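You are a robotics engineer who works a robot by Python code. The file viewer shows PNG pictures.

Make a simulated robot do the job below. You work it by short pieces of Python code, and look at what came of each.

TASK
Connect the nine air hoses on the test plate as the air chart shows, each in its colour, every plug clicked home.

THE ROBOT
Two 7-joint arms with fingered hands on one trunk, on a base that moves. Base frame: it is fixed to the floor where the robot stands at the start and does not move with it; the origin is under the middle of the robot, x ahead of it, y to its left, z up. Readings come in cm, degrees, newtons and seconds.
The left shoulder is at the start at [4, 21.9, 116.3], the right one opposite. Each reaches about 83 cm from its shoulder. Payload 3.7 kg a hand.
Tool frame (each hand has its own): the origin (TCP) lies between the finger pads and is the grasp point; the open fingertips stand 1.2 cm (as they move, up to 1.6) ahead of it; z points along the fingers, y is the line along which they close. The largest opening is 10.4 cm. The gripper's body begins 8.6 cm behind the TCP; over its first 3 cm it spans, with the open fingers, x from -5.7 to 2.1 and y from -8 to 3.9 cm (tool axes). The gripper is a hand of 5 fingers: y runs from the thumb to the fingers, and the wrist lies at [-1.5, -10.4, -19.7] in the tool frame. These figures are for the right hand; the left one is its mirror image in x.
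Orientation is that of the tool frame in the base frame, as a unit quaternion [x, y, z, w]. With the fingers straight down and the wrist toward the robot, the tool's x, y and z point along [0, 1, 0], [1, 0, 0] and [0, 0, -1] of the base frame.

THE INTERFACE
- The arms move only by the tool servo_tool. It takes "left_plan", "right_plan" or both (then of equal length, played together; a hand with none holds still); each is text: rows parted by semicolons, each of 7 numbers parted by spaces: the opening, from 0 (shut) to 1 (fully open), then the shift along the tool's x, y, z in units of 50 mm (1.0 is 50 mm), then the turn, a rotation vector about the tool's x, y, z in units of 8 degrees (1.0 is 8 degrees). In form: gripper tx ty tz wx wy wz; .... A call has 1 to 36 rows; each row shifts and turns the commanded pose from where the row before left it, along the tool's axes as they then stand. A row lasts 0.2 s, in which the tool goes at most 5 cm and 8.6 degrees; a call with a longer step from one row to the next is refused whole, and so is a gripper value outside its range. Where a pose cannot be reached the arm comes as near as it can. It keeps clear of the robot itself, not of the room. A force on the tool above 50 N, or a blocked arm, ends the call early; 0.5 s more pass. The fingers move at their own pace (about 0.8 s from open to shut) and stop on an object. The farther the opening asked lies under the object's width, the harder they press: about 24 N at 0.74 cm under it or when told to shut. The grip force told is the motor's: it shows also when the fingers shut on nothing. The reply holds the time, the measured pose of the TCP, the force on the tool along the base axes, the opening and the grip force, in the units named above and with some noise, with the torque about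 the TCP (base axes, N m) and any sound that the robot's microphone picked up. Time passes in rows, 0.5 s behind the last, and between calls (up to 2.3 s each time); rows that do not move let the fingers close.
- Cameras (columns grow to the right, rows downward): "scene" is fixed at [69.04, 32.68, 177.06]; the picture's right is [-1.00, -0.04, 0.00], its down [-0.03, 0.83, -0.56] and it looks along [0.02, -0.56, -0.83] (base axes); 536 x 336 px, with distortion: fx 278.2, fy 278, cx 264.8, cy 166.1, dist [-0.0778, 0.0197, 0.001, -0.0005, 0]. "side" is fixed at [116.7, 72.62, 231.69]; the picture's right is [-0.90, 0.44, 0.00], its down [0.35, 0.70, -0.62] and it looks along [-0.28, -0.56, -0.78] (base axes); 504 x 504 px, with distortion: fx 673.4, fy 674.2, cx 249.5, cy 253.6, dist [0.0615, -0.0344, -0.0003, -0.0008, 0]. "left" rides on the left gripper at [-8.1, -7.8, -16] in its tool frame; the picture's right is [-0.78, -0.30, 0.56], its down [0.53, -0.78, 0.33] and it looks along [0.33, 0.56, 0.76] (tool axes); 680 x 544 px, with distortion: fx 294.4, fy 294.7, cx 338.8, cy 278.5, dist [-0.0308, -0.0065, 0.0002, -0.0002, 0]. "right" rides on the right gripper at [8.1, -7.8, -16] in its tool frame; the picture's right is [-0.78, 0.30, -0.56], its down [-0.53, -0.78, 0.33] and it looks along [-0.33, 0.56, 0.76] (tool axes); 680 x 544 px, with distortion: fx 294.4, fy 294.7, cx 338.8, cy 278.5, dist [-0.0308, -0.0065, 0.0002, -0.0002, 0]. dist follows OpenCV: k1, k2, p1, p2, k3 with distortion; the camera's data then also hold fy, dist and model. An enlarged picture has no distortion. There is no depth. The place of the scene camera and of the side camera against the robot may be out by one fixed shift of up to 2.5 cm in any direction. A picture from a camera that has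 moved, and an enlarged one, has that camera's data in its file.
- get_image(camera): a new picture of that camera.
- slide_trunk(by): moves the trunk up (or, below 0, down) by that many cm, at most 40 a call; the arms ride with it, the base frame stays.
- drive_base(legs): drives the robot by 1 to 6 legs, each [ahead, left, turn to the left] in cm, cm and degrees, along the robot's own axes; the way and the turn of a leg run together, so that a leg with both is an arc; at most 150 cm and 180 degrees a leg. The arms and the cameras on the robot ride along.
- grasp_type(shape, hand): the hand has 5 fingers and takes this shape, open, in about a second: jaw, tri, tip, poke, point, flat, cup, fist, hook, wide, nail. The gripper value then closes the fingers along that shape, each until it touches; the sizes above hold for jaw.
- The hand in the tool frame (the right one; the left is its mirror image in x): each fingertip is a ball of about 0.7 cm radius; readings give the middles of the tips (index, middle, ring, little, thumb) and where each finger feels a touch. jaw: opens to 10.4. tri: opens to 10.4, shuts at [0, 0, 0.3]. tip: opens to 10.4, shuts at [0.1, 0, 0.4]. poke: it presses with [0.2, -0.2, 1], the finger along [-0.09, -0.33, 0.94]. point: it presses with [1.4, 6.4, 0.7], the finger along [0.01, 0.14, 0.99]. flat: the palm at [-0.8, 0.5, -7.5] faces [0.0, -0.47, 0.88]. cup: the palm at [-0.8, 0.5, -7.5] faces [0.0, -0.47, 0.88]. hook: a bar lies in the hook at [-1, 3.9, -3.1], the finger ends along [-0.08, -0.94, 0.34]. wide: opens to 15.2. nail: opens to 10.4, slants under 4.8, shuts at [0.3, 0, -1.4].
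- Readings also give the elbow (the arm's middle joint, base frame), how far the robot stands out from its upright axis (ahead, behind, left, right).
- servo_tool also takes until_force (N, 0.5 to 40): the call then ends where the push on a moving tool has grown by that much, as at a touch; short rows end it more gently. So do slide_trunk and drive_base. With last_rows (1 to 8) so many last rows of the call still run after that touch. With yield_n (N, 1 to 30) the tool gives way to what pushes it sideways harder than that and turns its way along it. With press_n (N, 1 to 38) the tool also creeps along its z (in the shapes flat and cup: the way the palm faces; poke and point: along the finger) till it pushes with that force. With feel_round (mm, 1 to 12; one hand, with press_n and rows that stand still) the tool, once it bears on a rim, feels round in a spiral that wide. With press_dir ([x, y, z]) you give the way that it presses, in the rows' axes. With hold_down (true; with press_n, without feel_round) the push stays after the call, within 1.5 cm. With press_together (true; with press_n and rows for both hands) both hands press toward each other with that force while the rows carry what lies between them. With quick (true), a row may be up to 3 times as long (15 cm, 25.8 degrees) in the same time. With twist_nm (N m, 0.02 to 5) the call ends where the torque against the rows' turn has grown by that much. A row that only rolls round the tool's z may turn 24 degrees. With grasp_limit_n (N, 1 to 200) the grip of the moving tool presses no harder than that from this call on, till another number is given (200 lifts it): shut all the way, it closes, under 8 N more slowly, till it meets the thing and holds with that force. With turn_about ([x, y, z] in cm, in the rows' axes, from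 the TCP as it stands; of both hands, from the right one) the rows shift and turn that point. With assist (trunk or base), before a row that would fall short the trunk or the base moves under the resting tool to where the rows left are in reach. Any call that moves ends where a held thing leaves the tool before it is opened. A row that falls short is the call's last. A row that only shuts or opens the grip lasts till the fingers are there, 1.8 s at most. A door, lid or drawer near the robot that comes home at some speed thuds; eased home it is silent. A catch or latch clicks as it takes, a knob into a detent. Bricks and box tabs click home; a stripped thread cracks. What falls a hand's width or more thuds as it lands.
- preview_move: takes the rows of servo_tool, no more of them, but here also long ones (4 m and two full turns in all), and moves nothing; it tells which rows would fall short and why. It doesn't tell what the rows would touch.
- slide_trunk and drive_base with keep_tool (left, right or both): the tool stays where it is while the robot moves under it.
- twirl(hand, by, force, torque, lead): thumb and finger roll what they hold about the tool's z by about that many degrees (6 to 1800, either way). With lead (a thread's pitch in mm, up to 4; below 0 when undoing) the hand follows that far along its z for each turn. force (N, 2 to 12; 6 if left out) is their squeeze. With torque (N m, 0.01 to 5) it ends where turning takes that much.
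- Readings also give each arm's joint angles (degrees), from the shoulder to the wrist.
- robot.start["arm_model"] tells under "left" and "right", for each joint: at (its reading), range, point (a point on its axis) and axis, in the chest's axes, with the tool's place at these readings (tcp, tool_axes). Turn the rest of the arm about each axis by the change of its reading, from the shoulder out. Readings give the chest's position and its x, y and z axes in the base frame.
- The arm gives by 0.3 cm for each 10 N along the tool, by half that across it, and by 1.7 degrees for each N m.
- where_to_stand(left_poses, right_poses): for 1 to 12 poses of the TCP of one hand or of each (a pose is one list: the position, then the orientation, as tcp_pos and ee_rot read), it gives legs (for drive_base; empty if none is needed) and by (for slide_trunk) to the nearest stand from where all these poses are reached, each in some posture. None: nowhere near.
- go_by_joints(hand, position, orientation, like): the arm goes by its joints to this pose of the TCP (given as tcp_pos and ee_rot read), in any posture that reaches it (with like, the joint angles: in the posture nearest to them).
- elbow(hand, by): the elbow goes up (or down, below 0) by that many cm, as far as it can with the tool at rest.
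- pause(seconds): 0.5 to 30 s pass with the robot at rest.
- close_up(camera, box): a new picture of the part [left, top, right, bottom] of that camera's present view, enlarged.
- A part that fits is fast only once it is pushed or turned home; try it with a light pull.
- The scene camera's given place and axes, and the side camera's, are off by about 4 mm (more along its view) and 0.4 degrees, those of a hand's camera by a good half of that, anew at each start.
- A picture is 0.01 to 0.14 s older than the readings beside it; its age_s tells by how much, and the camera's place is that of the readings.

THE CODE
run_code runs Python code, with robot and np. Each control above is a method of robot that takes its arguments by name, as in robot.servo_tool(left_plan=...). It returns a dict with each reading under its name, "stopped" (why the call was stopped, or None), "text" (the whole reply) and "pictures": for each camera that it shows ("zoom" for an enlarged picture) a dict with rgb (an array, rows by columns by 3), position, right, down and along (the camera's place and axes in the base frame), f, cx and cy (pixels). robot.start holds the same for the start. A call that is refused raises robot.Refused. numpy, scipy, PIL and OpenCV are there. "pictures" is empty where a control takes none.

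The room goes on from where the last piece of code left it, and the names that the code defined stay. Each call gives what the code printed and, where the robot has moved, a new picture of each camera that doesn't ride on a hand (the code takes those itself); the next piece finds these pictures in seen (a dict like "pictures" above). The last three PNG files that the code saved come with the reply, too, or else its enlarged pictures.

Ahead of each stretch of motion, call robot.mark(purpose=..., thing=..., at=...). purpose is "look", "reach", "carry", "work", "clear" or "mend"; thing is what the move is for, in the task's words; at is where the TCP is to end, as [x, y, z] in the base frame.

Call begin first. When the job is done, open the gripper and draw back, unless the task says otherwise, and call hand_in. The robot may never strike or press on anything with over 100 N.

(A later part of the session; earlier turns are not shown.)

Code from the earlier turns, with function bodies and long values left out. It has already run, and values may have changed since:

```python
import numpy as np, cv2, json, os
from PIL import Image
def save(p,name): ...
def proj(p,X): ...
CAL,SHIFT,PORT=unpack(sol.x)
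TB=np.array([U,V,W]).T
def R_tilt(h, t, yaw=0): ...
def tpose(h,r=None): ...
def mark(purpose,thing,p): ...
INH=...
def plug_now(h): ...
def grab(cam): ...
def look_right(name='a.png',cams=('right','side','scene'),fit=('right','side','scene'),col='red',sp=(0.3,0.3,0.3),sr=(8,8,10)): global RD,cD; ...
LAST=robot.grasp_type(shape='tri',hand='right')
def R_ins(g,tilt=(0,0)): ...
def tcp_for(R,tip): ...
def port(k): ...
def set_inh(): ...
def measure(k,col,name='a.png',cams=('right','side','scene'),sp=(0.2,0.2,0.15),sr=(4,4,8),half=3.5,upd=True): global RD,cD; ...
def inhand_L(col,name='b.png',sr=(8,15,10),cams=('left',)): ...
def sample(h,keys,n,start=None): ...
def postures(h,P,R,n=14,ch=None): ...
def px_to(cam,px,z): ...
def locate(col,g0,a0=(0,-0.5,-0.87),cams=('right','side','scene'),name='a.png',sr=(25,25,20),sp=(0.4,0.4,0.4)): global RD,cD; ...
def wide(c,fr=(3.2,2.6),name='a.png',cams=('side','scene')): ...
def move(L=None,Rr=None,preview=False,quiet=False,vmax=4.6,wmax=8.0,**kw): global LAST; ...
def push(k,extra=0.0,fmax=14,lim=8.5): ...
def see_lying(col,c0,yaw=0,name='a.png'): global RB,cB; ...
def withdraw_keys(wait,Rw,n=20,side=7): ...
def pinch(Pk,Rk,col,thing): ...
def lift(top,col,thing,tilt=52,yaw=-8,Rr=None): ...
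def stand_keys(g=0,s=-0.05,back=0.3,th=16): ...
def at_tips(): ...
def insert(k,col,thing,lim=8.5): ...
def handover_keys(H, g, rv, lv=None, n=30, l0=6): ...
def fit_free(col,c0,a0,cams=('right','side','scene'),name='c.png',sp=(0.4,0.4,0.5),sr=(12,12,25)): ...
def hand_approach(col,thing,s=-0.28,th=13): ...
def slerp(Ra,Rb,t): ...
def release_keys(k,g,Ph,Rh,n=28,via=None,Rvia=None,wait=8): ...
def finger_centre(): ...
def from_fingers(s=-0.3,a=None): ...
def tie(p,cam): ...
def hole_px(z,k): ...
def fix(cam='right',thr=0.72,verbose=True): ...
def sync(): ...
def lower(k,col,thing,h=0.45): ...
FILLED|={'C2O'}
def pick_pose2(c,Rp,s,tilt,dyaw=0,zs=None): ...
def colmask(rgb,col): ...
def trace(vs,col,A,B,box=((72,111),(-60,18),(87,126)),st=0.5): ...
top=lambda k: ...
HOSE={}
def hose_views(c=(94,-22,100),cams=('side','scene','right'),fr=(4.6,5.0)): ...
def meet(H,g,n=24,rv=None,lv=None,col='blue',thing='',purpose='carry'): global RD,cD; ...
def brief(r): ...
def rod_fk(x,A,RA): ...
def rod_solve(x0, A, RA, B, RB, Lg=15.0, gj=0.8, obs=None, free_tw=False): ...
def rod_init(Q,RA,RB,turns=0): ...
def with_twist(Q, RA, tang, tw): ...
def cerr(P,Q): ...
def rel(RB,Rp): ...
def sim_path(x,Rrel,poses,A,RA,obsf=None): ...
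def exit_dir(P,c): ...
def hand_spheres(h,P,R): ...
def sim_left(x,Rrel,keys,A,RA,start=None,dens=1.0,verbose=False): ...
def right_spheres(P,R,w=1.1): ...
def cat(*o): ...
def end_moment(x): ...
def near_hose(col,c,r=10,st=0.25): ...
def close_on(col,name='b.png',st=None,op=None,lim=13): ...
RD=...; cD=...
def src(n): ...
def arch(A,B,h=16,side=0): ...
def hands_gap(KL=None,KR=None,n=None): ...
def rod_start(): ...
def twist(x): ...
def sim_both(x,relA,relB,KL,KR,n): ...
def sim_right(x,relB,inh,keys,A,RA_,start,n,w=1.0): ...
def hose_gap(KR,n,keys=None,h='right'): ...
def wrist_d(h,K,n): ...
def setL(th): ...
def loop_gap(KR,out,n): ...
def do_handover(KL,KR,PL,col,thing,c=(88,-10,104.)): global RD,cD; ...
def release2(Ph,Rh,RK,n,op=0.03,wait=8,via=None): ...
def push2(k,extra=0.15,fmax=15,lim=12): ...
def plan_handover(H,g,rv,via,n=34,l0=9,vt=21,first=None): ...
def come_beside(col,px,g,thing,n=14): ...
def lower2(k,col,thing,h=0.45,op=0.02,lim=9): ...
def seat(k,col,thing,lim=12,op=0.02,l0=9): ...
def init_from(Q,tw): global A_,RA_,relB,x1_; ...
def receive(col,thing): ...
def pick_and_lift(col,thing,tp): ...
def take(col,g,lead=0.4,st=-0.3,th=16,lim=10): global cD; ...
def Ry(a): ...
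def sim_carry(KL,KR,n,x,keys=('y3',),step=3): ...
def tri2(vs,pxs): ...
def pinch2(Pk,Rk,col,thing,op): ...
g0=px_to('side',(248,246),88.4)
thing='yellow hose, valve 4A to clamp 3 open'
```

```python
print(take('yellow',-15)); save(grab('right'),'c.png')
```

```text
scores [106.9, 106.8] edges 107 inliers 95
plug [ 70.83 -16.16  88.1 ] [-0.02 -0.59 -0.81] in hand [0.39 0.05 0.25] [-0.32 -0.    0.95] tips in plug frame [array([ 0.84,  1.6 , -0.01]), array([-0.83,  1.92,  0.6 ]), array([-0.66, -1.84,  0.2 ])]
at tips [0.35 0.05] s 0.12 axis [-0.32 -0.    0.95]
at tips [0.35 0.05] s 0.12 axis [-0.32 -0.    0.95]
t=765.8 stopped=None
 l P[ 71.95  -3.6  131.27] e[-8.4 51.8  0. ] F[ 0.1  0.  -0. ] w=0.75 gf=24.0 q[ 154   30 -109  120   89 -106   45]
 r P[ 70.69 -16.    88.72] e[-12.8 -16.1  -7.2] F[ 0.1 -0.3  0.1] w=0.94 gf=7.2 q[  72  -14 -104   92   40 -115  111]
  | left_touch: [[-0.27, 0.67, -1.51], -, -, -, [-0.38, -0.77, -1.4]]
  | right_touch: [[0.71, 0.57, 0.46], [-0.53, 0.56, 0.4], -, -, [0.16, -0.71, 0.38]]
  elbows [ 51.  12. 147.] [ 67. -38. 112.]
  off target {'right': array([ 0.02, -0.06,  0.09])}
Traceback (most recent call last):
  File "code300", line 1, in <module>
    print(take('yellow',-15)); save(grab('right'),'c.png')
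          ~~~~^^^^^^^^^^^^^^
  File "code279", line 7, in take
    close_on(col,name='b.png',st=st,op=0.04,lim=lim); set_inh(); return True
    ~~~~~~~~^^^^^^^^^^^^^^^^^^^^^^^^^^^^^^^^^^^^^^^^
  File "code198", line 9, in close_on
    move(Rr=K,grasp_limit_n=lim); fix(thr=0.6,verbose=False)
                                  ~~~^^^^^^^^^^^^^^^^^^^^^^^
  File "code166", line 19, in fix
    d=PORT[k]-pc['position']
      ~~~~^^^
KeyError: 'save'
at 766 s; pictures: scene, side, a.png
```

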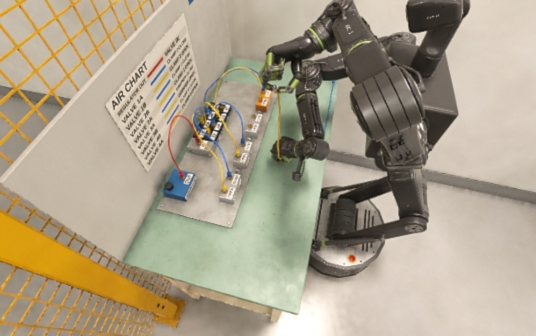

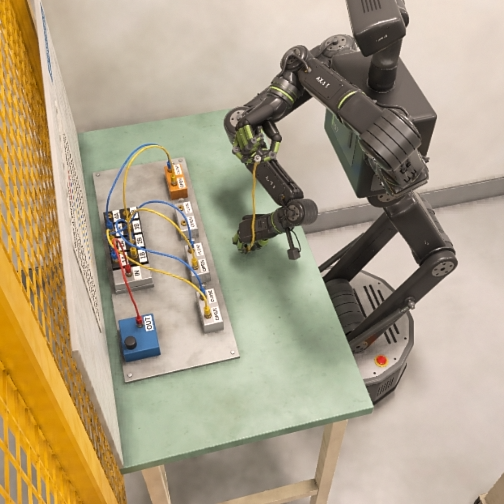

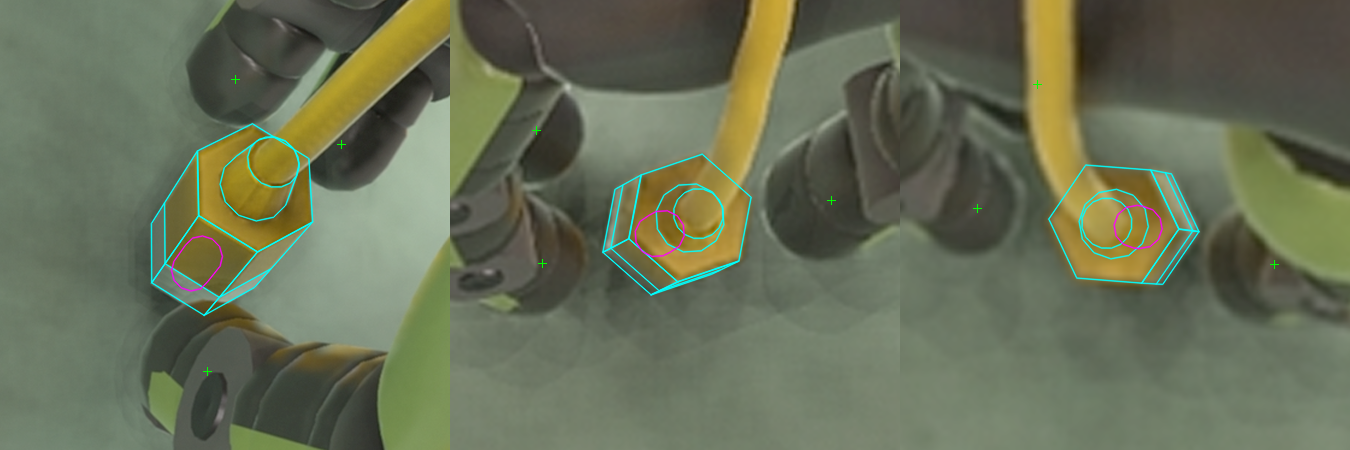

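```python
names=list(PORT); print(names,FILLED)
fix(thr=0.6,verbose=False)
look_right(name='b.png',col='yellow',sp=(0.12,0.12,0.12),sr=(4,4,12)); at_tips(); print(np.array(LAST['right_fingertips'])[[0,1,4]].ravel()); set_inh(); print(INH['right'][0],INH['right'][1][:,2])
save(grab('right'),'c.png')
for k in HOSE: print(k,HOSE[k][::4].round().astype(int).tolist())
```

```text
['OUT', 'IN', '1A', '1B', '2A', '2B', '3A', '3B', '4A', '4B', 'C1O', 'C1C', 'C2O', 'C2C', 'C3O', 'C3C', 'GO', 'GC'] {'2B', '1A', 'GO', '1B', 'C2C', 'C2O', 'IN', 'C1C', 'C1O', 'OUT', '2A', '3B', '3A', 'GC'}
no ports
scores [60.7, 60.6] edges 89 inliers 77
plug [ 70.92 -16.15  88.17] [ 0.02 -0.53 -0.85] in hand [0.06 0.18 0.59] [-0.26  0.01  0.97] tips in plug frame [array([ 0.81,  0.72, -0.42]), array([-0.91,  0.85, -0.13]), array([-0.32, -1.36, -0.24])]
at tips [0.13 0.18] s -0.24 axis [-0.26  0.01  0.97]
[ 0.92  0.94  0.38 -0.82  0.98  0.21 -0.12 -1.19  0.31]
[0.06 0.18 0.59] [-0.26  0.01  0.97]
y1 [[101, -19, 95], [101, -19, 99], [101, -19, 102], [100, -19, 106], [99, -18, 108], [97, -17, 111], [95, -15, 111], [93, -14, 109], [91, -13, 107], [89, -13, 104], [87, -11, 101], [87, -11, 98], [86, -11, 95]]
b1 [[106, -19, 95], [106, -20, 97], [105, -23, 97], [103, -24, 97], [101, -24, 99], [99, -25, 101], [96, -25, 104], [94, -24, 105], [91, -23, 105], [88, -21, 103], [87, -19, 101], [86, -17, 98], [86, -17, 95]]
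r [[103, -13, 95], [103, -13, 99], [103, -13, 102], [104, -12, 105], [104, -11, 109], [104, -8, 111], [104, -5, 112], [104, -2, 111], [104, 1, 108], [103, 2, 105], [103, 2, 102], [103, 3, 98], [103, 2, 95]]
y2 [[106, -24, 95], [106, -23, 98], [106, -20, 99], [105, -17, 99], [102, -14, 98], [100, -12, 98], [97, -10, 98], [94, -8, 99], [92, -5, 99], [90, -3, 99], [88, 0, 99], [87, 3, 98], [86, 4, 95]]
b2 [[101, -24, 95], [102, -24, 98], [103, -23, 101], [103, -20, 103], [103, -17, 104], [102, -14, 103], [99, -12, 103], [97, -9, 103], [94, -7, 104], [91, -6, 103], [89, -5, 100], [87, -3, 98], [86, -2, 95]]
y3 [[101, -29, 95], [101, -29, 98], [101, -30, 102], [100, -31, 105], [99, -33, 108], [97, -34, 110], [94, -37, 110], [92, -39, 110], [89, -40, 108], [88, -41, 105], [87, -42, 102], [86, -42, 99], [86, -42, 95]]
b3 [[106, -29, 95], [105, -30, 98], [104, -30, 102], [103, -32, 104], [101, -34, 106], [98, -36, 107], [96, -39, 108], [93, -41, 107], [91, -43, 106], [89, -45, 104], [87, -47, 102], [86, -48, 98], [86, -48, 95]]
at 766 s; pictures: b.png, c.png
```

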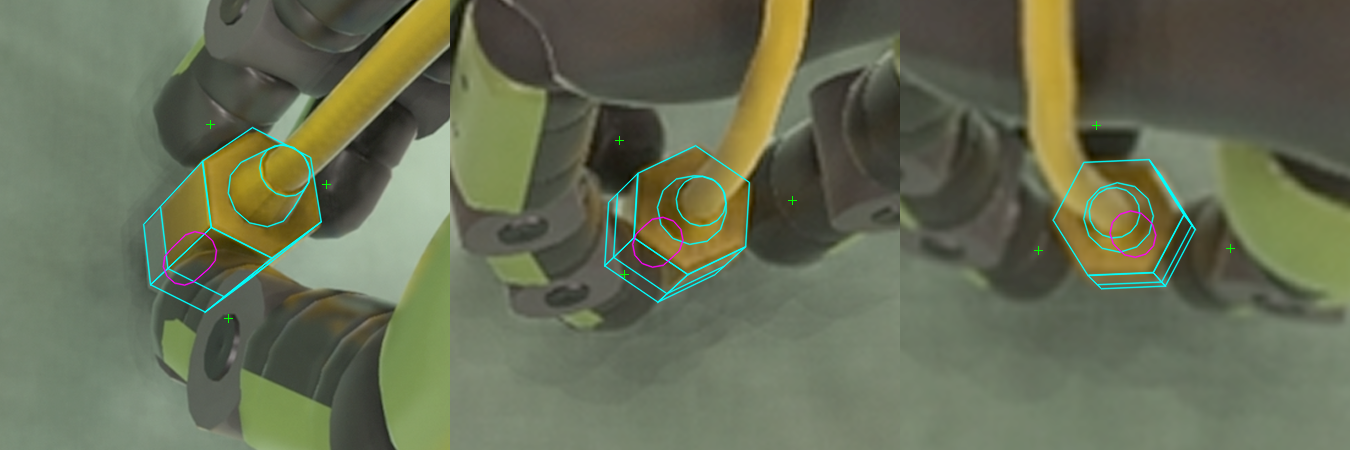

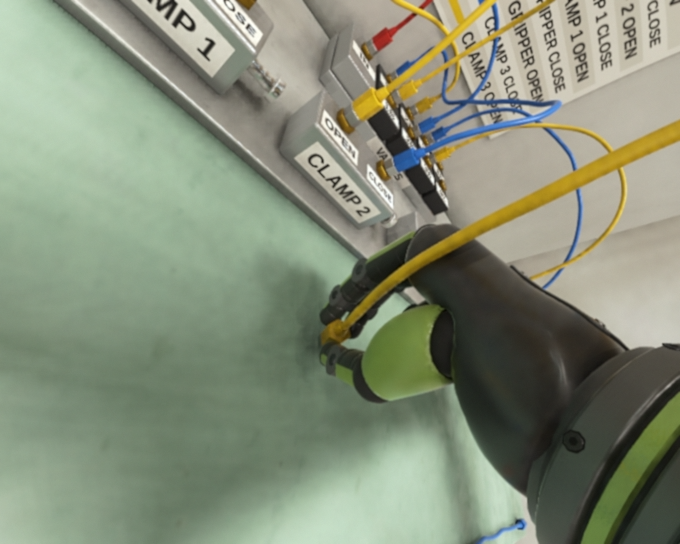

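```python
for k in ('4A','4B'):
  for g in (-15,5,20,35,50,65):
    Ri=R_ins(g); T=tcp_for(Ri,port(k)+[0,0,-1.0]); C,rad=right_spheres(T,Ri,1.0)
    gp={h:round(float((np.linalg.norm(C[:-3,None]-HOSE[h][None],axis=2)-rad[:-3,None]-0.3).min()),1) for h in('y3','b3','b1')}
    ps=postures('right',T,Ri,n=8)
    print(k,g,T.round(1),gp,'maxu %.1f'%(C[:,0]+rad).max(),'wrist',(T+Ri@[-1.5,-10.4,-19.7]).round(),[(p[0],p[2].tolist()) for p in ps[:3]])
```

```text
4A -15 [105.6 -34.6  93.8] {'y3': -2.9, 'b3': -2.3, 'b1': 9.0} maxu 109.9 wrist [ 94. -38. 113.] [(36, [69.0, -52.0, 118.0]), (36, [69.0, -52.0, 118.0]), (36, [69.0, -52.0, 118.0])]
4A 5 [105.6 -34.6  93.8] {'y3': 0.6, 'b3': 0.3, 'b1': 9.8} maxu 110.3 wrist [ 96. -42. 113.] [(34, [68.0, -51.0, 114.0]), (34, [68.0, -51.0, 114.0]), (20, [67.0, -45.0, 110.0])]
4A 20 [105.7 -34.7  93.8] {'y3': 3.6, 'b3': 2.3, 'b1': 9.4} maxu 111.6 wrist [ 98. -44. 113.] []
4A 35 [105.8 -34.7  93.8] {'y3': 5.9, 'b3': 3.0, 'b1': 8.9} maxu 112.8 wrist [101. -46. 113.] []
4A 50 [105.8 -34.7  93.8] {'y3': 5.5, 'b3': 2.5, 'b1': 8.3} maxu 113.6 wrist [104. -47. 113.] []
4A 65 [105.9 -34.7  93.8] {'y3': 5.2, 'b3': 1.8, 'b1': 7.6} maxu 114.0 wrist [108. -47. 113.] []
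4B -15 [100.8 -34.6  93.8] {'y3': -2.6, 'b3': -1.6, 'b1': 8.7} maxu 105.1 wrist [ 89. -38. 113.] [(44, [66.0, -57.0, 112.0]), (43, [68.0, -57.0, 119.0]), (43, [68.0, -57.0, 119.0])]
4B 5 [100.8 -34.6  93.8] {'y3': -0.9, 'b3': -2.4, 'b1': 8.7} maxu 105.5 wrist [ 91. -42. 113.] [(46, [66.0, -58.0, 114.0]), (45, [66.0, -57.0, 112.0]), (36, [67.0, -58.0, 118.0])]
4B 20 [100.9 -34.7  93.8] {'y3': 1.4, 'b3': -0.6, 'b1': 8.2} maxu 106.8 wrist [ 94. -44. 113.] [(43, [67.0, -56.0, 112.0]), (43, [67.0, -56.0, 113.0]), (22, [65.0, -46.0, 106.0])]
4B 35 [101.  -34.7  93.8] {'y3': 3.0, 'b3': 1.4, 'b1': 7.5} maxu 108.0 wrist [ 96. -46. 113.] [(33, [68.0, -52.0, 113.0]), (17, [69.0, -53.0, 119.0]), (12, [68.0, -53.0, 113.0])]
4B 50 [101.  -34.7  93.8] {'y3': 2.4, 'b3': 1.0, 'b1': 6.7} maxu 108.8 wrist [100. -47. 113.] []
4B 65 [101.1 -34.7  93.8] {'y3': 1.6, 'b3': 0.3, 'b1': 6.0} maxu 109.2 wrist [103. -47. 113.] []
at 766 s; pictures: none, as the robot has not moved
```

```python
x0_,relA,relB=rod_start()
P,R=tpose('right'); PL0,RL0=tpose('left'); Ri=R_ins(5); n=36
KR=[(4,P+[1.2,-3,5],slerp(R,Ri,0.1),None),(14,[76,-42,100],slerp(R,Ri,0.5),None),(22,[88,-54.5,103],slerp(R,Ri,0.8),None),(30,[101,-51.5,99.5],Ri,None),(36,[105.5,-43.5,97.6],Ri,None)]
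RL1=Ry(-18)@R_tilt('left',36,5)
KL=[(4,PL0+[0.8,-3,1.5],RL0,None),(14,[74,-24,132],slerp(RL0,RL1,0.3),None),(22,[81,-32,132],slerp(RL0,RL1,0.6),None),(30,[90,-29,129.5],slerp(RL0,RL1,0.9),None),(36,[94,-23,128],RL1,None)]
xe,_=sim_carry(KL,KR,n,x0_,keys=('y3','b3'))
print(hands_gap(KL,KR).min(),hose_gap(KR,n),wrist_d('left',KL,n),wrist_d('right',KR,n))
print(max((lambda C,r:(C[:,0]+r).max())(*right_spheres(p,r_,1.0)) for p,r_,_ in sample('right',KR,n)))
move(L=KL,Rr=KR,preview=True)
```

```text
[ 72. -18.  92.] d 42 {'y3': 29.1, 'b3': 34.1} [[71, -13, 98], [71, -8, 105], [70, -8, 114], [71, -10, 123], [72, -8, 131]]
[ 73. -22.  95.] d 40 {'y3': 24.9, 'b3': 29.7} [[72, -17, 100], [70, -10, 106], [70, -10, 114], [71, -13, 123], [73, -12, 131]]
[ 74. -30.  97.] d 38 {'y3': 18.4, 'b3': 22.7} [[73, -25, 102], [70, -17, 106], [70, -15, 114], [71, -19, 123], [73, -18, 131]]
[ 75. -38.  99.] d 37 {'y3': 12.5, 'b3': 15.7} [[74, -33, 104], [71, -25, 106], [70, -22, 114], [72, -25, 122], [73, -24, 131]]
[ 77. -44. 100.] d 37 {'y3': 9.6, 'b3': 10.7} [[75, -40, 106], [72, -32, 107], [70, -27, 114], [73, -29, 122], [74, -28, 131]]
[ 81. -50. 102.] d 37 {'y3': 9.3, 'b3': 6.8} [[79, -47, 107], [73, -40, 109], [71, -34, 115], [75, -34, 123], [77, -32, 131]]
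[ 86. -54. 103.] d 37 {'y3': 11.8, 'b3': 7.4} [[84, -52, 109], [76, -48, 111], [74, -41, 116], [78, -39, 124], [80, -35, 131]]
[ 91. -54. 103.] d 38 {'y3': 12.8, 'b3': 8.5} [[89, -54, 109], [81, -51, 112], [78, -45, 117], [81, -40, 124], [83, -35, 131]]
[ 97. -53. 101.] d 38 {'y3': 12.2, 'b3': 10.2} [[95, -53, 108], [87, -52, 112], [84, -46, 118], [86, -40, 124], [87, -34, 130]]
[101. -52. 100.] d 39 {'y3': 9.8, 'b3': 9.1} [[99, -52, 106], [92, -51, 112], [88, -45, 117], [90, -38, 123], [90, -32, 129]]
[104. -47.  98.] d 39 {'y3': 6.4, 'b3': 6.1} [[102, -47, 105], [95, -47, 110], [91, -42, 116], [92, -35, 122], [93, -29, 128]]
[106. -44.  98.] d 38 {'y3': 4.1, 'b3': 4.0} [[104, -44, 104], [96, -44, 109], [92, -39, 115], [94, -33, 122], [94, -26, 128]]
9.4 {'y1': (np.float64(11.3), 2), 'b1': (np.float64(9.4), 5), 'r': (np.float64(26.8), 5), 'y2': (np.float64(17.9), 36), 'b2': (np.float64(16.3), 0), 'y3': (np.float64(5.6), 16), 'b3': (np.float64(4.1), 18)} [38. 38. 39. 40. 40. 41. 42. 42. 43. 44. 45. 46. 48. 49. 50. 51. 52. 53. 54. 55. 56. 57. 58. 58. 59. 59. 59. 59. 59. 59. 59. 59. 59. 58. 58. 58. 58.] [44. 44. 43. 41. 40. 39. 37. 35. 33. 31. 30. 28. 28. 27. 28. 28. 30. 31. 33. 36. 38. 40. 42. 44. 46. 48. 49. 51. 53. 54. 55. 56. 57. 57. 58. 58. 58.]
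110.15168683611428
36 rows: left hand would fall short: row 19, 20, 21, 22 (row 19: the arm would meet the robot's body; short by 0.7 cm and 1.0 degrees; another posture of the arm reaches the last pose; with assist the robot looks for a place from which the rows are in reach)
at 766 s; pictures: scene, side
```

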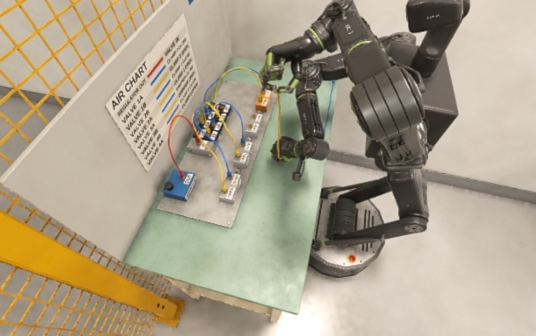

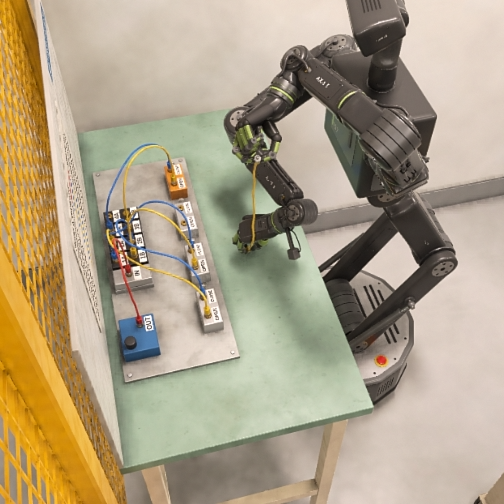

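```python
KR=[(4,P+[1.2,-3,5],slerp(R,Ri,0.1),None),(14,[76,-42,100.5],slerp(R,Ri,0.5),None),(22,[88,-53.5,103.5],slerp(R,Ri,0.8),None),(30,[101,-51,99.7],Ri,None),(36,[105.5,-43,97.6],Ri,None)]
KL=[(4,PL0+[1.0,-3,1.5],RL0,None),(14,[76,-22,131.5],slerp(RL0,RL1,0.3),None),(22,[84,-29.5,131],slerp(RL0,RL1,0.6),None),(30,[90,-28,129.3],slerp(RL0,RL1,0.9),None),(36,[94,-23,128],RL1,None)]
xe,_=sim_carry(KL,KR,n,x0_,keys=('y3','b3'))
print(hands_gap(KL,KR).min(),hose_gap(KR,n,keys=('y3','b3')))
if move(L=KL,Rr=KR,preview=True):
    mark('carry',thing,KR[-1][1]); move(L=KL,Rr=KR); fix(thr=0.6); measure('4A','yellow'); save(grab('right'),'b.png'); wide((96,-35,106),fr=(4.6,3.6),name='c.png')
```

```text
[ 72. -18.  92.] d 42 {'y3': 29.1, 'b3': 34.1} [[71, -13, 98], [71, -8, 105], [71, -8, 114], [71, -10, 123], [72, -8, 131]]
[ 73. -22.  95.] d 39 {'y3': 24.9, 'b3': 29.7} [[72, -17, 100], [71, -10, 106], [71, -10, 114], [72, -13, 123], [73, -12, 131]]
[ 74. -30.  98.] d 38 {'y3': 18.3, 'b3': 22.6} [[73, -25, 102], [72, -16, 106], [72, -14, 114], [73, -18, 122], [74, -17, 131]]
[ 75. -38.  99.] d 37 {'y3': 12.5, 'b3': 15.7} [[74, -33, 104], [73, -24, 106], [73, -20, 113], [74, -23, 122], [75, -22, 130]]
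[ 77. -44. 101.] d 37 {'y3': 9.6, 'b3': 10.8} [[76, -39, 106], [75, -30, 107], [75, -25, 113], [76, -27, 122], [77, -26, 130]]
[ 81. -50. 102.] d 37 {'y3': 8.8, 'b3': 6.8} [[80, -45, 108], [77, -37, 108], [77, -30, 113], [79, -31, 122], [80, -30, 130]]
[ 86. -53. 103.] d 37 {'y3': 10.1, 'b3': 6.8} [[84, -50, 109], [78, -44, 110], [78, -36, 114], [81, -35, 122], [83, -32, 130]]
[ 91. -53. 103.] d 37 {'y3': 11.1, 'b3': 7.8} [[89, -52, 109], [81, -48, 112], [79, -41, 116], [84, -37, 123], [86, -32, 130]]
[ 97. -52. 101.] d 38 {'y3': 10.6, 'b3': 9.2} [[95, -52, 108], [87, -50, 112], [84, -44, 117], [87, -38, 123], [88, -32, 129]]
[101. -51. 100.] d 39 {'y3': 9.1, 'b3': 8.6} [[99, -51, 106], [92, -50, 112], [88, -44, 117], [90, -37, 123], [90, -31, 129]]
[104. -47.  98.] d 39 {'y3': 6.1, 'b3': 5.8} [[102, -47, 105], [95, -46, 110], [91, -41, 116], [92, -35, 122], [93, -28, 128]]
[106. -43.  98.] d 38 {'y3': 3.9, 'b3': 3.7} [[104, -43, 104], [96, -43, 109], [92, -39, 115], [94, -33, 122], [94, -26, 128]]
8.9 {'y3': (np.float64(5.6), 16), 'b3': (np.float64(3.9), 19)}
36 rows: every row is in reach
t=774.2 stopped=None
 l P[ 94.08 -22.96 127.74] e[ 17.2  32.7 -21.3] F[ 0.2  1.  -0.3] w=0.76 gf=23.9 q[ 120   -6  -98   58   56 -102   52]
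 r P[105.36 -42.94  97.68] e[ 4.7 15.3  0.5] F[-0.1 -0.2 -1.1] w=0.88 gf=7.0 q[ 86  25 -94  45  95 -45  19]
  | left_touch: [[-0.34, 0.62, -1.5], -, -, -, [-0.24, -0.79, -1.47]]
  | right_touch: [[0.72, 0.63, 0.43], [-0.61, 0.49, 0.42], -, -, [0.08, -0.63, 0.35]]
  elbows [ 65.  -9. 137.] [ 67. -59. 120.]
  off target {'left': array([ 0.08,  0.04, -0.26]), 'right': array([-0.14,  0.06,  0.08])}
fix right [ 0.02 -0.   -0.  ] raw-cam [-0.01 -0.11  0.05] {'4A': (0.85, 0.01), '4B': (0.8, 0.01)}
scores [78.7, 78.5] edges 164 inliers 137
axis [-0.02  0.01 -1.  ] in hand [0.08 0.14 0.54] [-0.26 -0.01  0.97] tip-port [-0.34 -8.28  2.89]
at 774 s; pictures: scene, side, a.png, b.png, c.png
```

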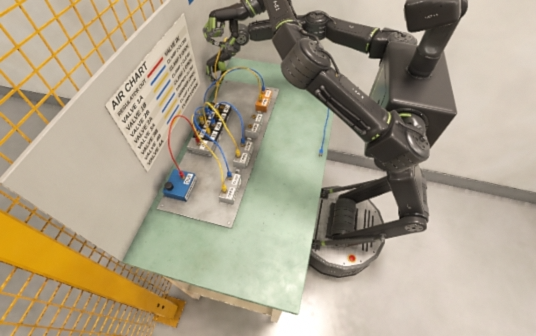

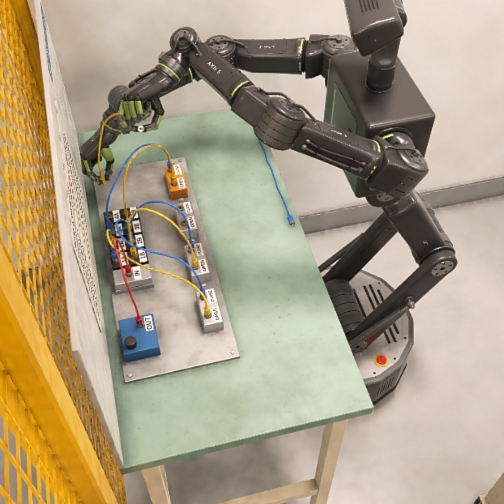

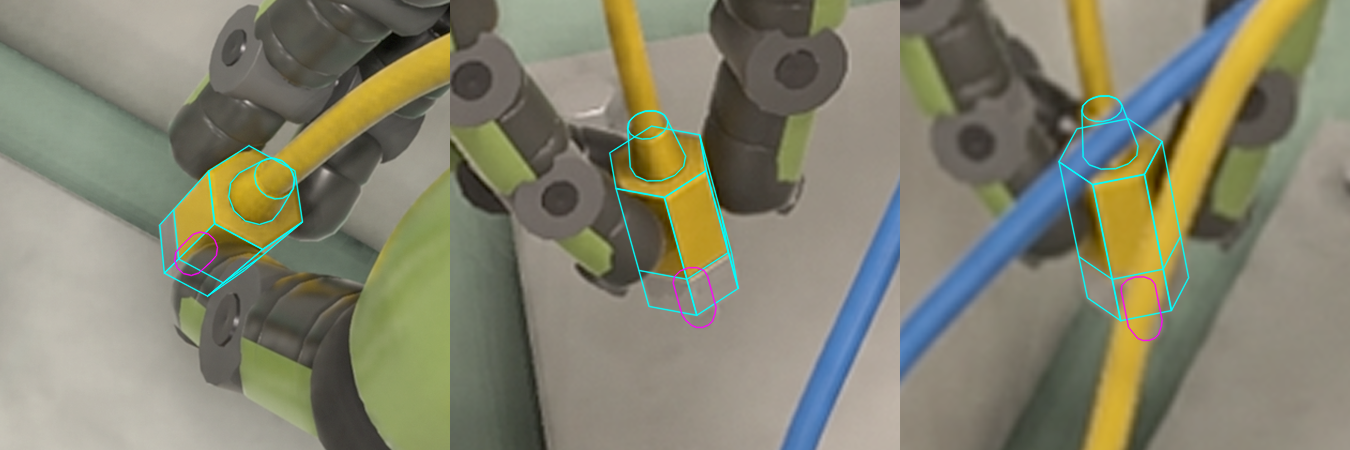

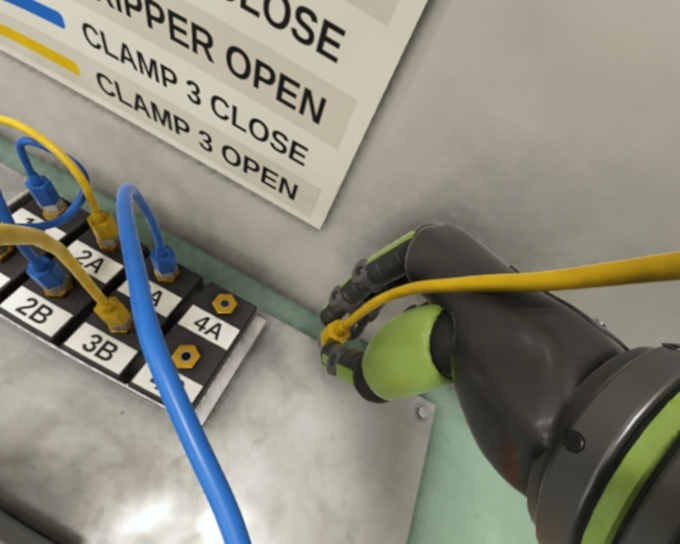

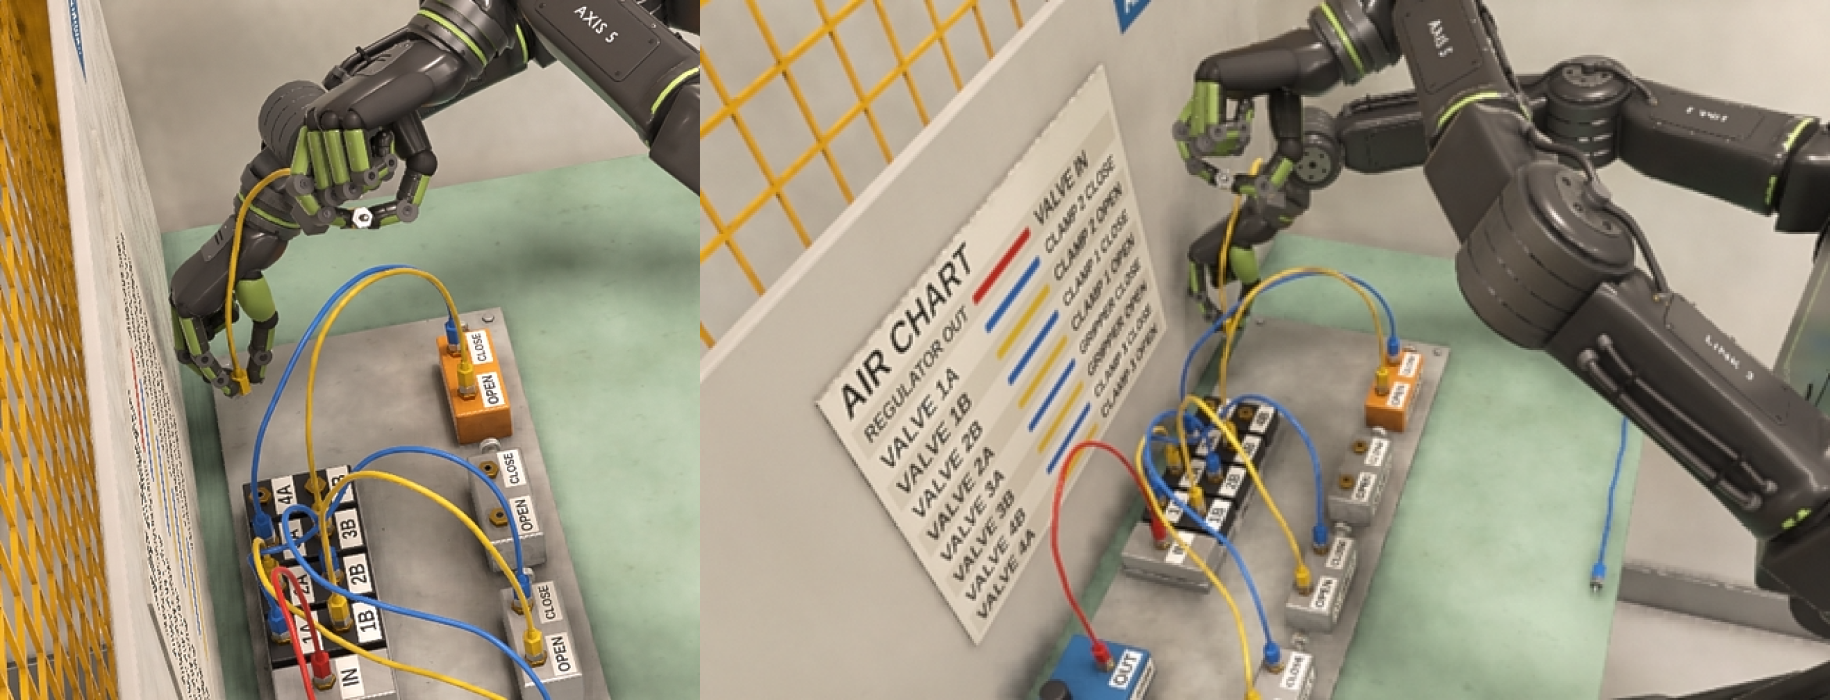

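```python
P,R=tpose('right'); PL0,RL0=tpose('left'); Ri=R_ins(6); Tp=tcp_for(Ri,port('4A')+[0,0,1.8]); print(Tp)
n=14
KR=[(n,Tp,Ri,None)]
for PLt in ([88,-16,123.5],[92,-16,125],[94,-15,125]):
    KL=[(n,PLt,RL0,None)]
    x3,_=sim_carry(KL,KR,n,xe,keys=('y3','b3'),step=7); print(hands_gap(KL,KR).min(),hose_gap(KR,n,keys=('y3','b3')),wrist_d('left',KL,n)[-1])
im=inhand_L('yellow',name='c.png',sr=(8,25,10))
```

```text
[105.66 -34.64  96.59]
[106. -39.  97.] d 37 {'y3': 0.3, 'b3': 0.5} [[104, -39, 104], [96, -40, 108], [90, -35, 113], [91, -29, 119], [92, -22, 125]]
[106. -35.  97.] d 37 {'y3': 3.5, 'b3': 1.4} [[104, -35, 103], [95, -36, 107], [89, -32, 111], [88, -25, 117], [88, -19, 123]]
15.5 {'y3': (np.float64(1.9), 14), 'b3': (np.float64(1.5), 14)} 48.0
[106. -39.  97.] d 37 {'y3': 0.5, 'b3': 0.7} [[104, -39, 104], [96, -40, 108], [91, -35, 114], [92, -29, 120], [94, -22, 126]]
[106. -35.  97.] d 37 {'y3': 2.8, 'b3': 1.3} [[104, -35, 103], [96, -36, 107], [90, -32, 112], [91, -26, 119], [92, -19, 124]]
14.9 {'y3': (np.float64(1.9), 14), 'b3': (np.float64(1.5), 14)} 51.0
[106. -39.  97.] d 37 {'y3': 0.5, 'b3': 0.7} [[103, -39, 104], [96, -39, 108], [91, -35, 114], [93, -29, 120], [95, -22, 126]]
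[106. -35.  97.] d 36 {'y3': 2.6, 'b3': 1.1} [[104, -35, 103], [96, -35, 107], [91, -31, 113], [93, -25, 119], [94, -18, 124]]
14.4 {'y3': (np.float64(1.9), 14), 'b3': (np.float64(1.5), 14)} 53.0
scores [43.7, 43.6] edges 89 inliers 84
left in hand [-1.13  0.21 -1.07] theta 94.4 swivel 0.7 axis [-0.25  0.76  0.6 ]
at 774 s; pictures: c.png
```

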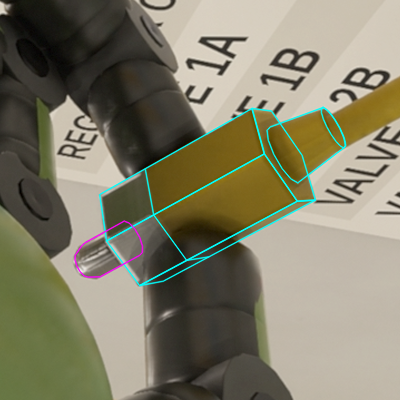

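```python
cA,RpA=plug_now('right'); cL,RpL=plug_now('left'); A=cA-1.7*RpA[:,2]; B=cL-1.7*RpL[:,2]
vs=hose_views(c=(99,-35,113),cams=('side','scene','right','left'),fr=(5.5,5.0))
Q=trace(vs,'yellow',A,B,box=((88,111),(-52,-15),(97,132)))
ims=[]
for v in vs:
    im=np.asarray(v['rgb']).astype(np.uint8).copy()
    if Q is not None:
        for p in proj(v,Q@TB.T): cv2.circle(im,tuple(int(a) for a in p),2,(255,0,255),-1)
    s=500/im.shape[0]; ims.append(cv2.resize(im,None,fx=s,fy=s,interpolation=cv2.INTER_AREA)[:500])
Image.fromarray(np.hstack(ims)).save('a.png')
```

```text
yellow len 43.9 [[106, -43, 99], [105, -43, 103], [105, -43, 106], [104, -44, 110], [102, -45, 113], [101, -45, 115], [99, -43, 118], [98, -40, 120], [97, -37, 122], [96, -34, 123], [94, -31, 126], [93, -29, 128], [95, -26, 127]]
at 774 s; pictures: none, as the robot has not moved
```

View a.png

```text
The path a.png is not an absolute path, it should start with `/`. Maybe you meant /a.png?
```

```python
KL=[(n,[91.5,-16,125.5],RL0,None)]
if move(L=KL,Rr=KR,preview=True):
    mark('carry',thing,Tp); move(L=KL,Rr=KR); fix(thr=0.6); measure('4A','yellow'); save(grab('right'),'b.png'); wide((96,-30,106),fr=(4.6,3.6),name='c.png')
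```

```text
14 rows: every row is in reach
t=778.1 stopped=None
 l P[ 91.45 -16.01 125.56] e[ 17.3  32.7 -21.3] F[-0.1  0.8 -0.8] w=0.72 gf=24.4 q[ 120    9  -99   82   57 -105   60]
 r P[105.74 -34.67  96.42] e[ 6.1 14.6 -0.3] F[ 0.3 -0.3  0.1] w=0.70 gf=7.0 q[ 86  15 -98  43  91 -41  27]
  | left_touch: [[-0.35, 0.64, -1.55], -, -, -, [-0.28, -0.82, -1.49]]
  | right_touch: [[0.72, 0.55, 0.46], [-0.64, 0.52, 0.36], -, -, [0.06, -0.72, 0.27]]
  elbows [ 66.  -0. 138.] [ 69. -54. 120.]
  off target {'left': array([-0.05, -0.01,  0.06]), 'right': array([ 0.09, -0.02, -0.17])}
fix right [-0.03  0.03 -0.01] raw-cam [-0.06 -0.03  0.  ] {'4B': (0.76, 0.01)}
scores [73.1, 73.0] edges 192 inliers 152
axis [ 0.01  0.04 -1.  ] in hand [0.07 0.11 0.58] [-0.21  0.    0.98] tip-port [0.04 0.11 1.58]
at 778 s; pictures: scene, side, a.png, b.png, c.png
```

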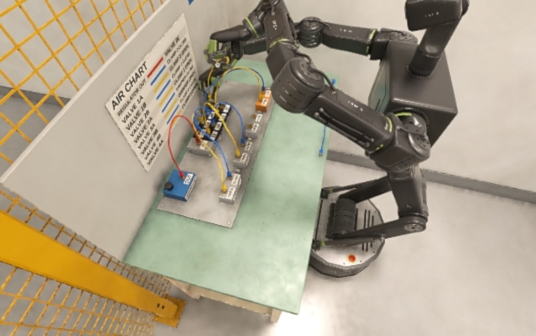

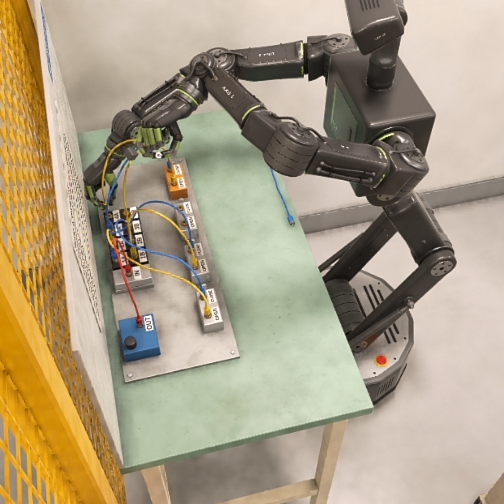

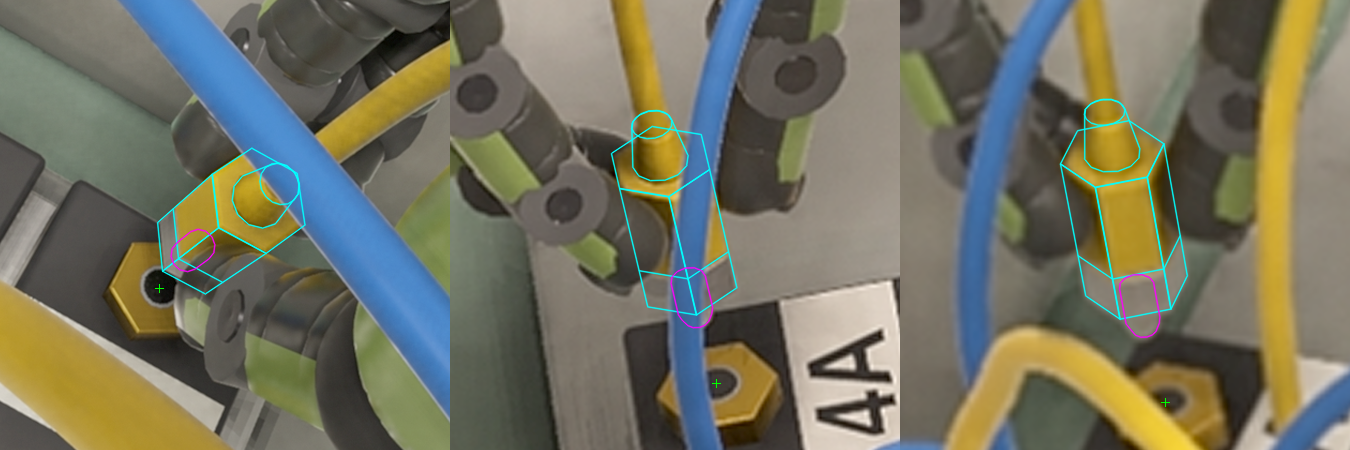

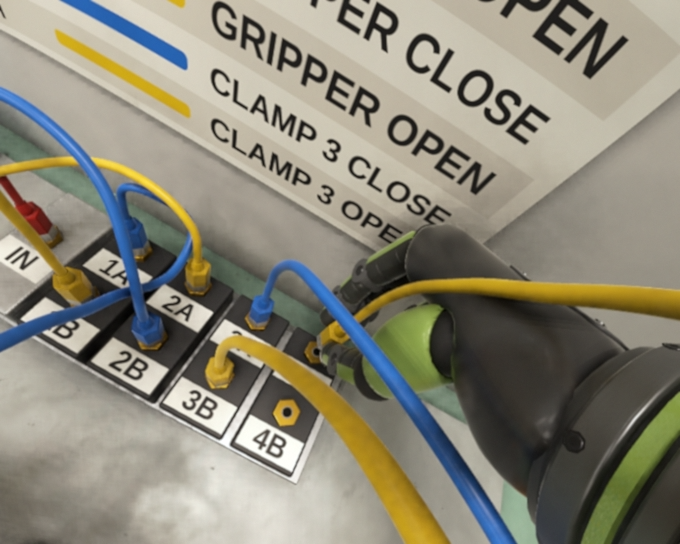

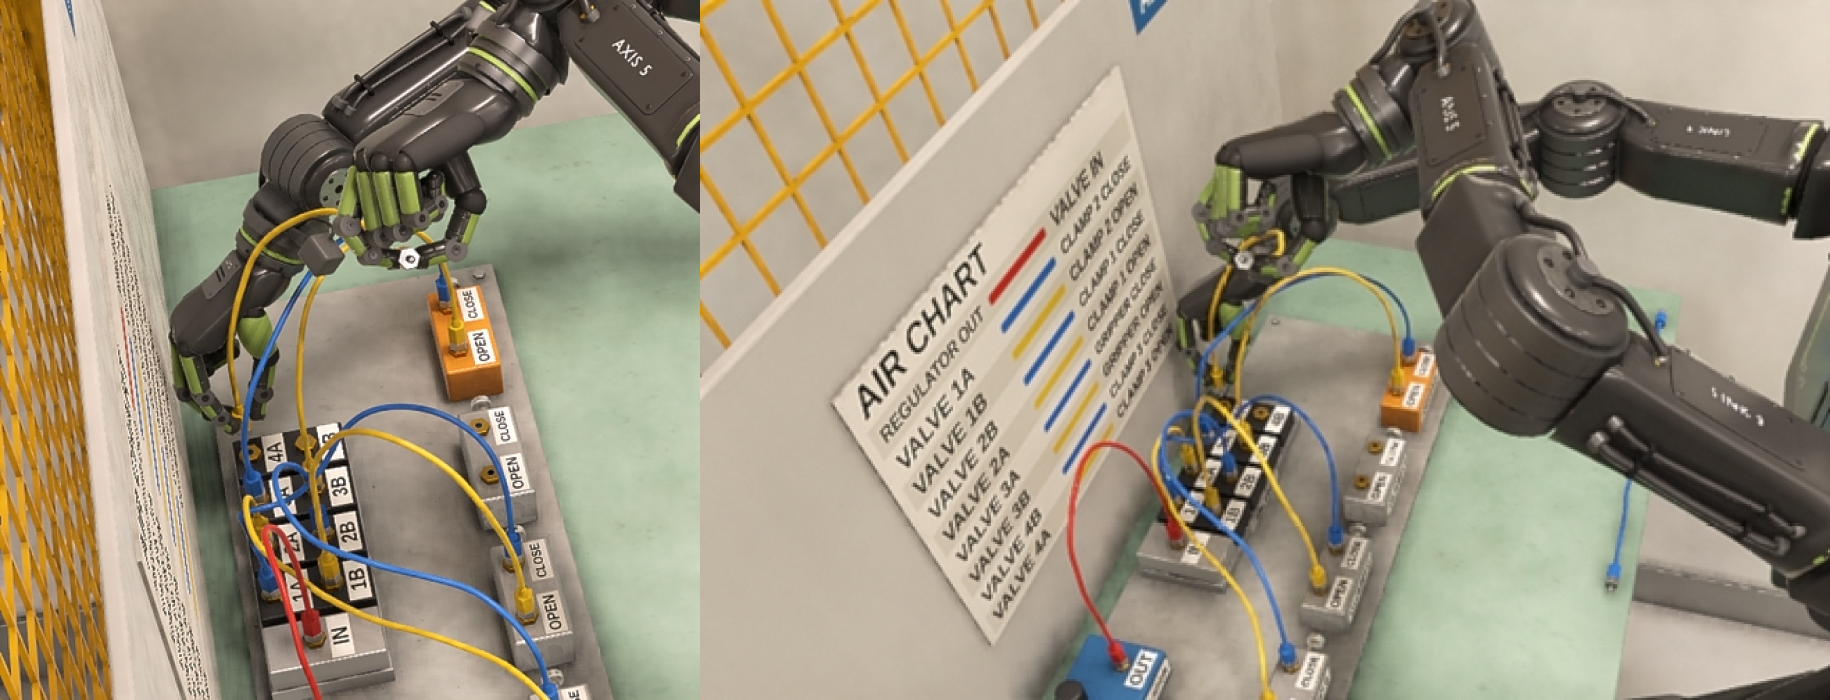

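```python
seat('4A','yellow',thing,op=0.04)
```

```text
fix right [0.07 0.07 0.  ] raw-cam [-0.01  0.    0.01] {'4B': (0.78, 0.02)}
scores [92.9, 92.8] edges 218 inliers 170
axis [ 0.01  0.01 -1.  ] in hand [0.1  0.11 0.51] [-0.21  0.01  0.98] tip-port [ 0.04 -0.13  0.38]
grip 0.7 6.2 [ 0.92  0.94  0.38 -0.85  0.89  0.31 -0.19 -1.22  0.29]
err [ 0.04 -0.13  0.38] [-0.33 -0.38 -0.4 ]
t=782.4 stopped=None
 l P[ 91.39 -16.18 125.58] e[ 17.2  32.7 -21.3] F[-0.3 -0.4 -0.6] w=0.72 gf=23.6 q[ 120    9  -99   81   57 -105   60]
 r P[105.63 -34.62  93.6 ] e[ 6.2 12.6 -0.5] F[-0.3 -2.5 12.1] w=0.61 gf=11.8 q[ 83  13 -98  39  89 -40  26]
  | left_touch: [[-0.36, 0.68, -1.42], -, -, -, [-0.46, -0.8, -1.45]]
  | right_touch: [[0.82, 0.54, 0.42], [-0.56, 0.61, 0.78], -, -, [0.04, -0.59, 0.34]]
  | heard: snap
  elbows [ 66.  -0. 138.] [ 69. -52. 118.]
  off target {'right': array([0.09, 0.03, 0.79])}
[ 0.95  1.03  0.49 -0.85  0.89  0.31 -0.12 -1.04  0.33]
snap True
pull [-0.37 -1.51 -4.18] moved [ 0.08 -0.04  0.25] w 0.56 []
scores [58.5, 58.1] edges 137 inliers 108
axis [-0.01 -0.07 -1.  ] in hand [0.08 0.18 0.67] [-0.28 -0.01  0.96] tip-port [ 0.07 -0.21 -1.06]
at 784 s; pictures: scene, side, a.png, b.png, c.png
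```

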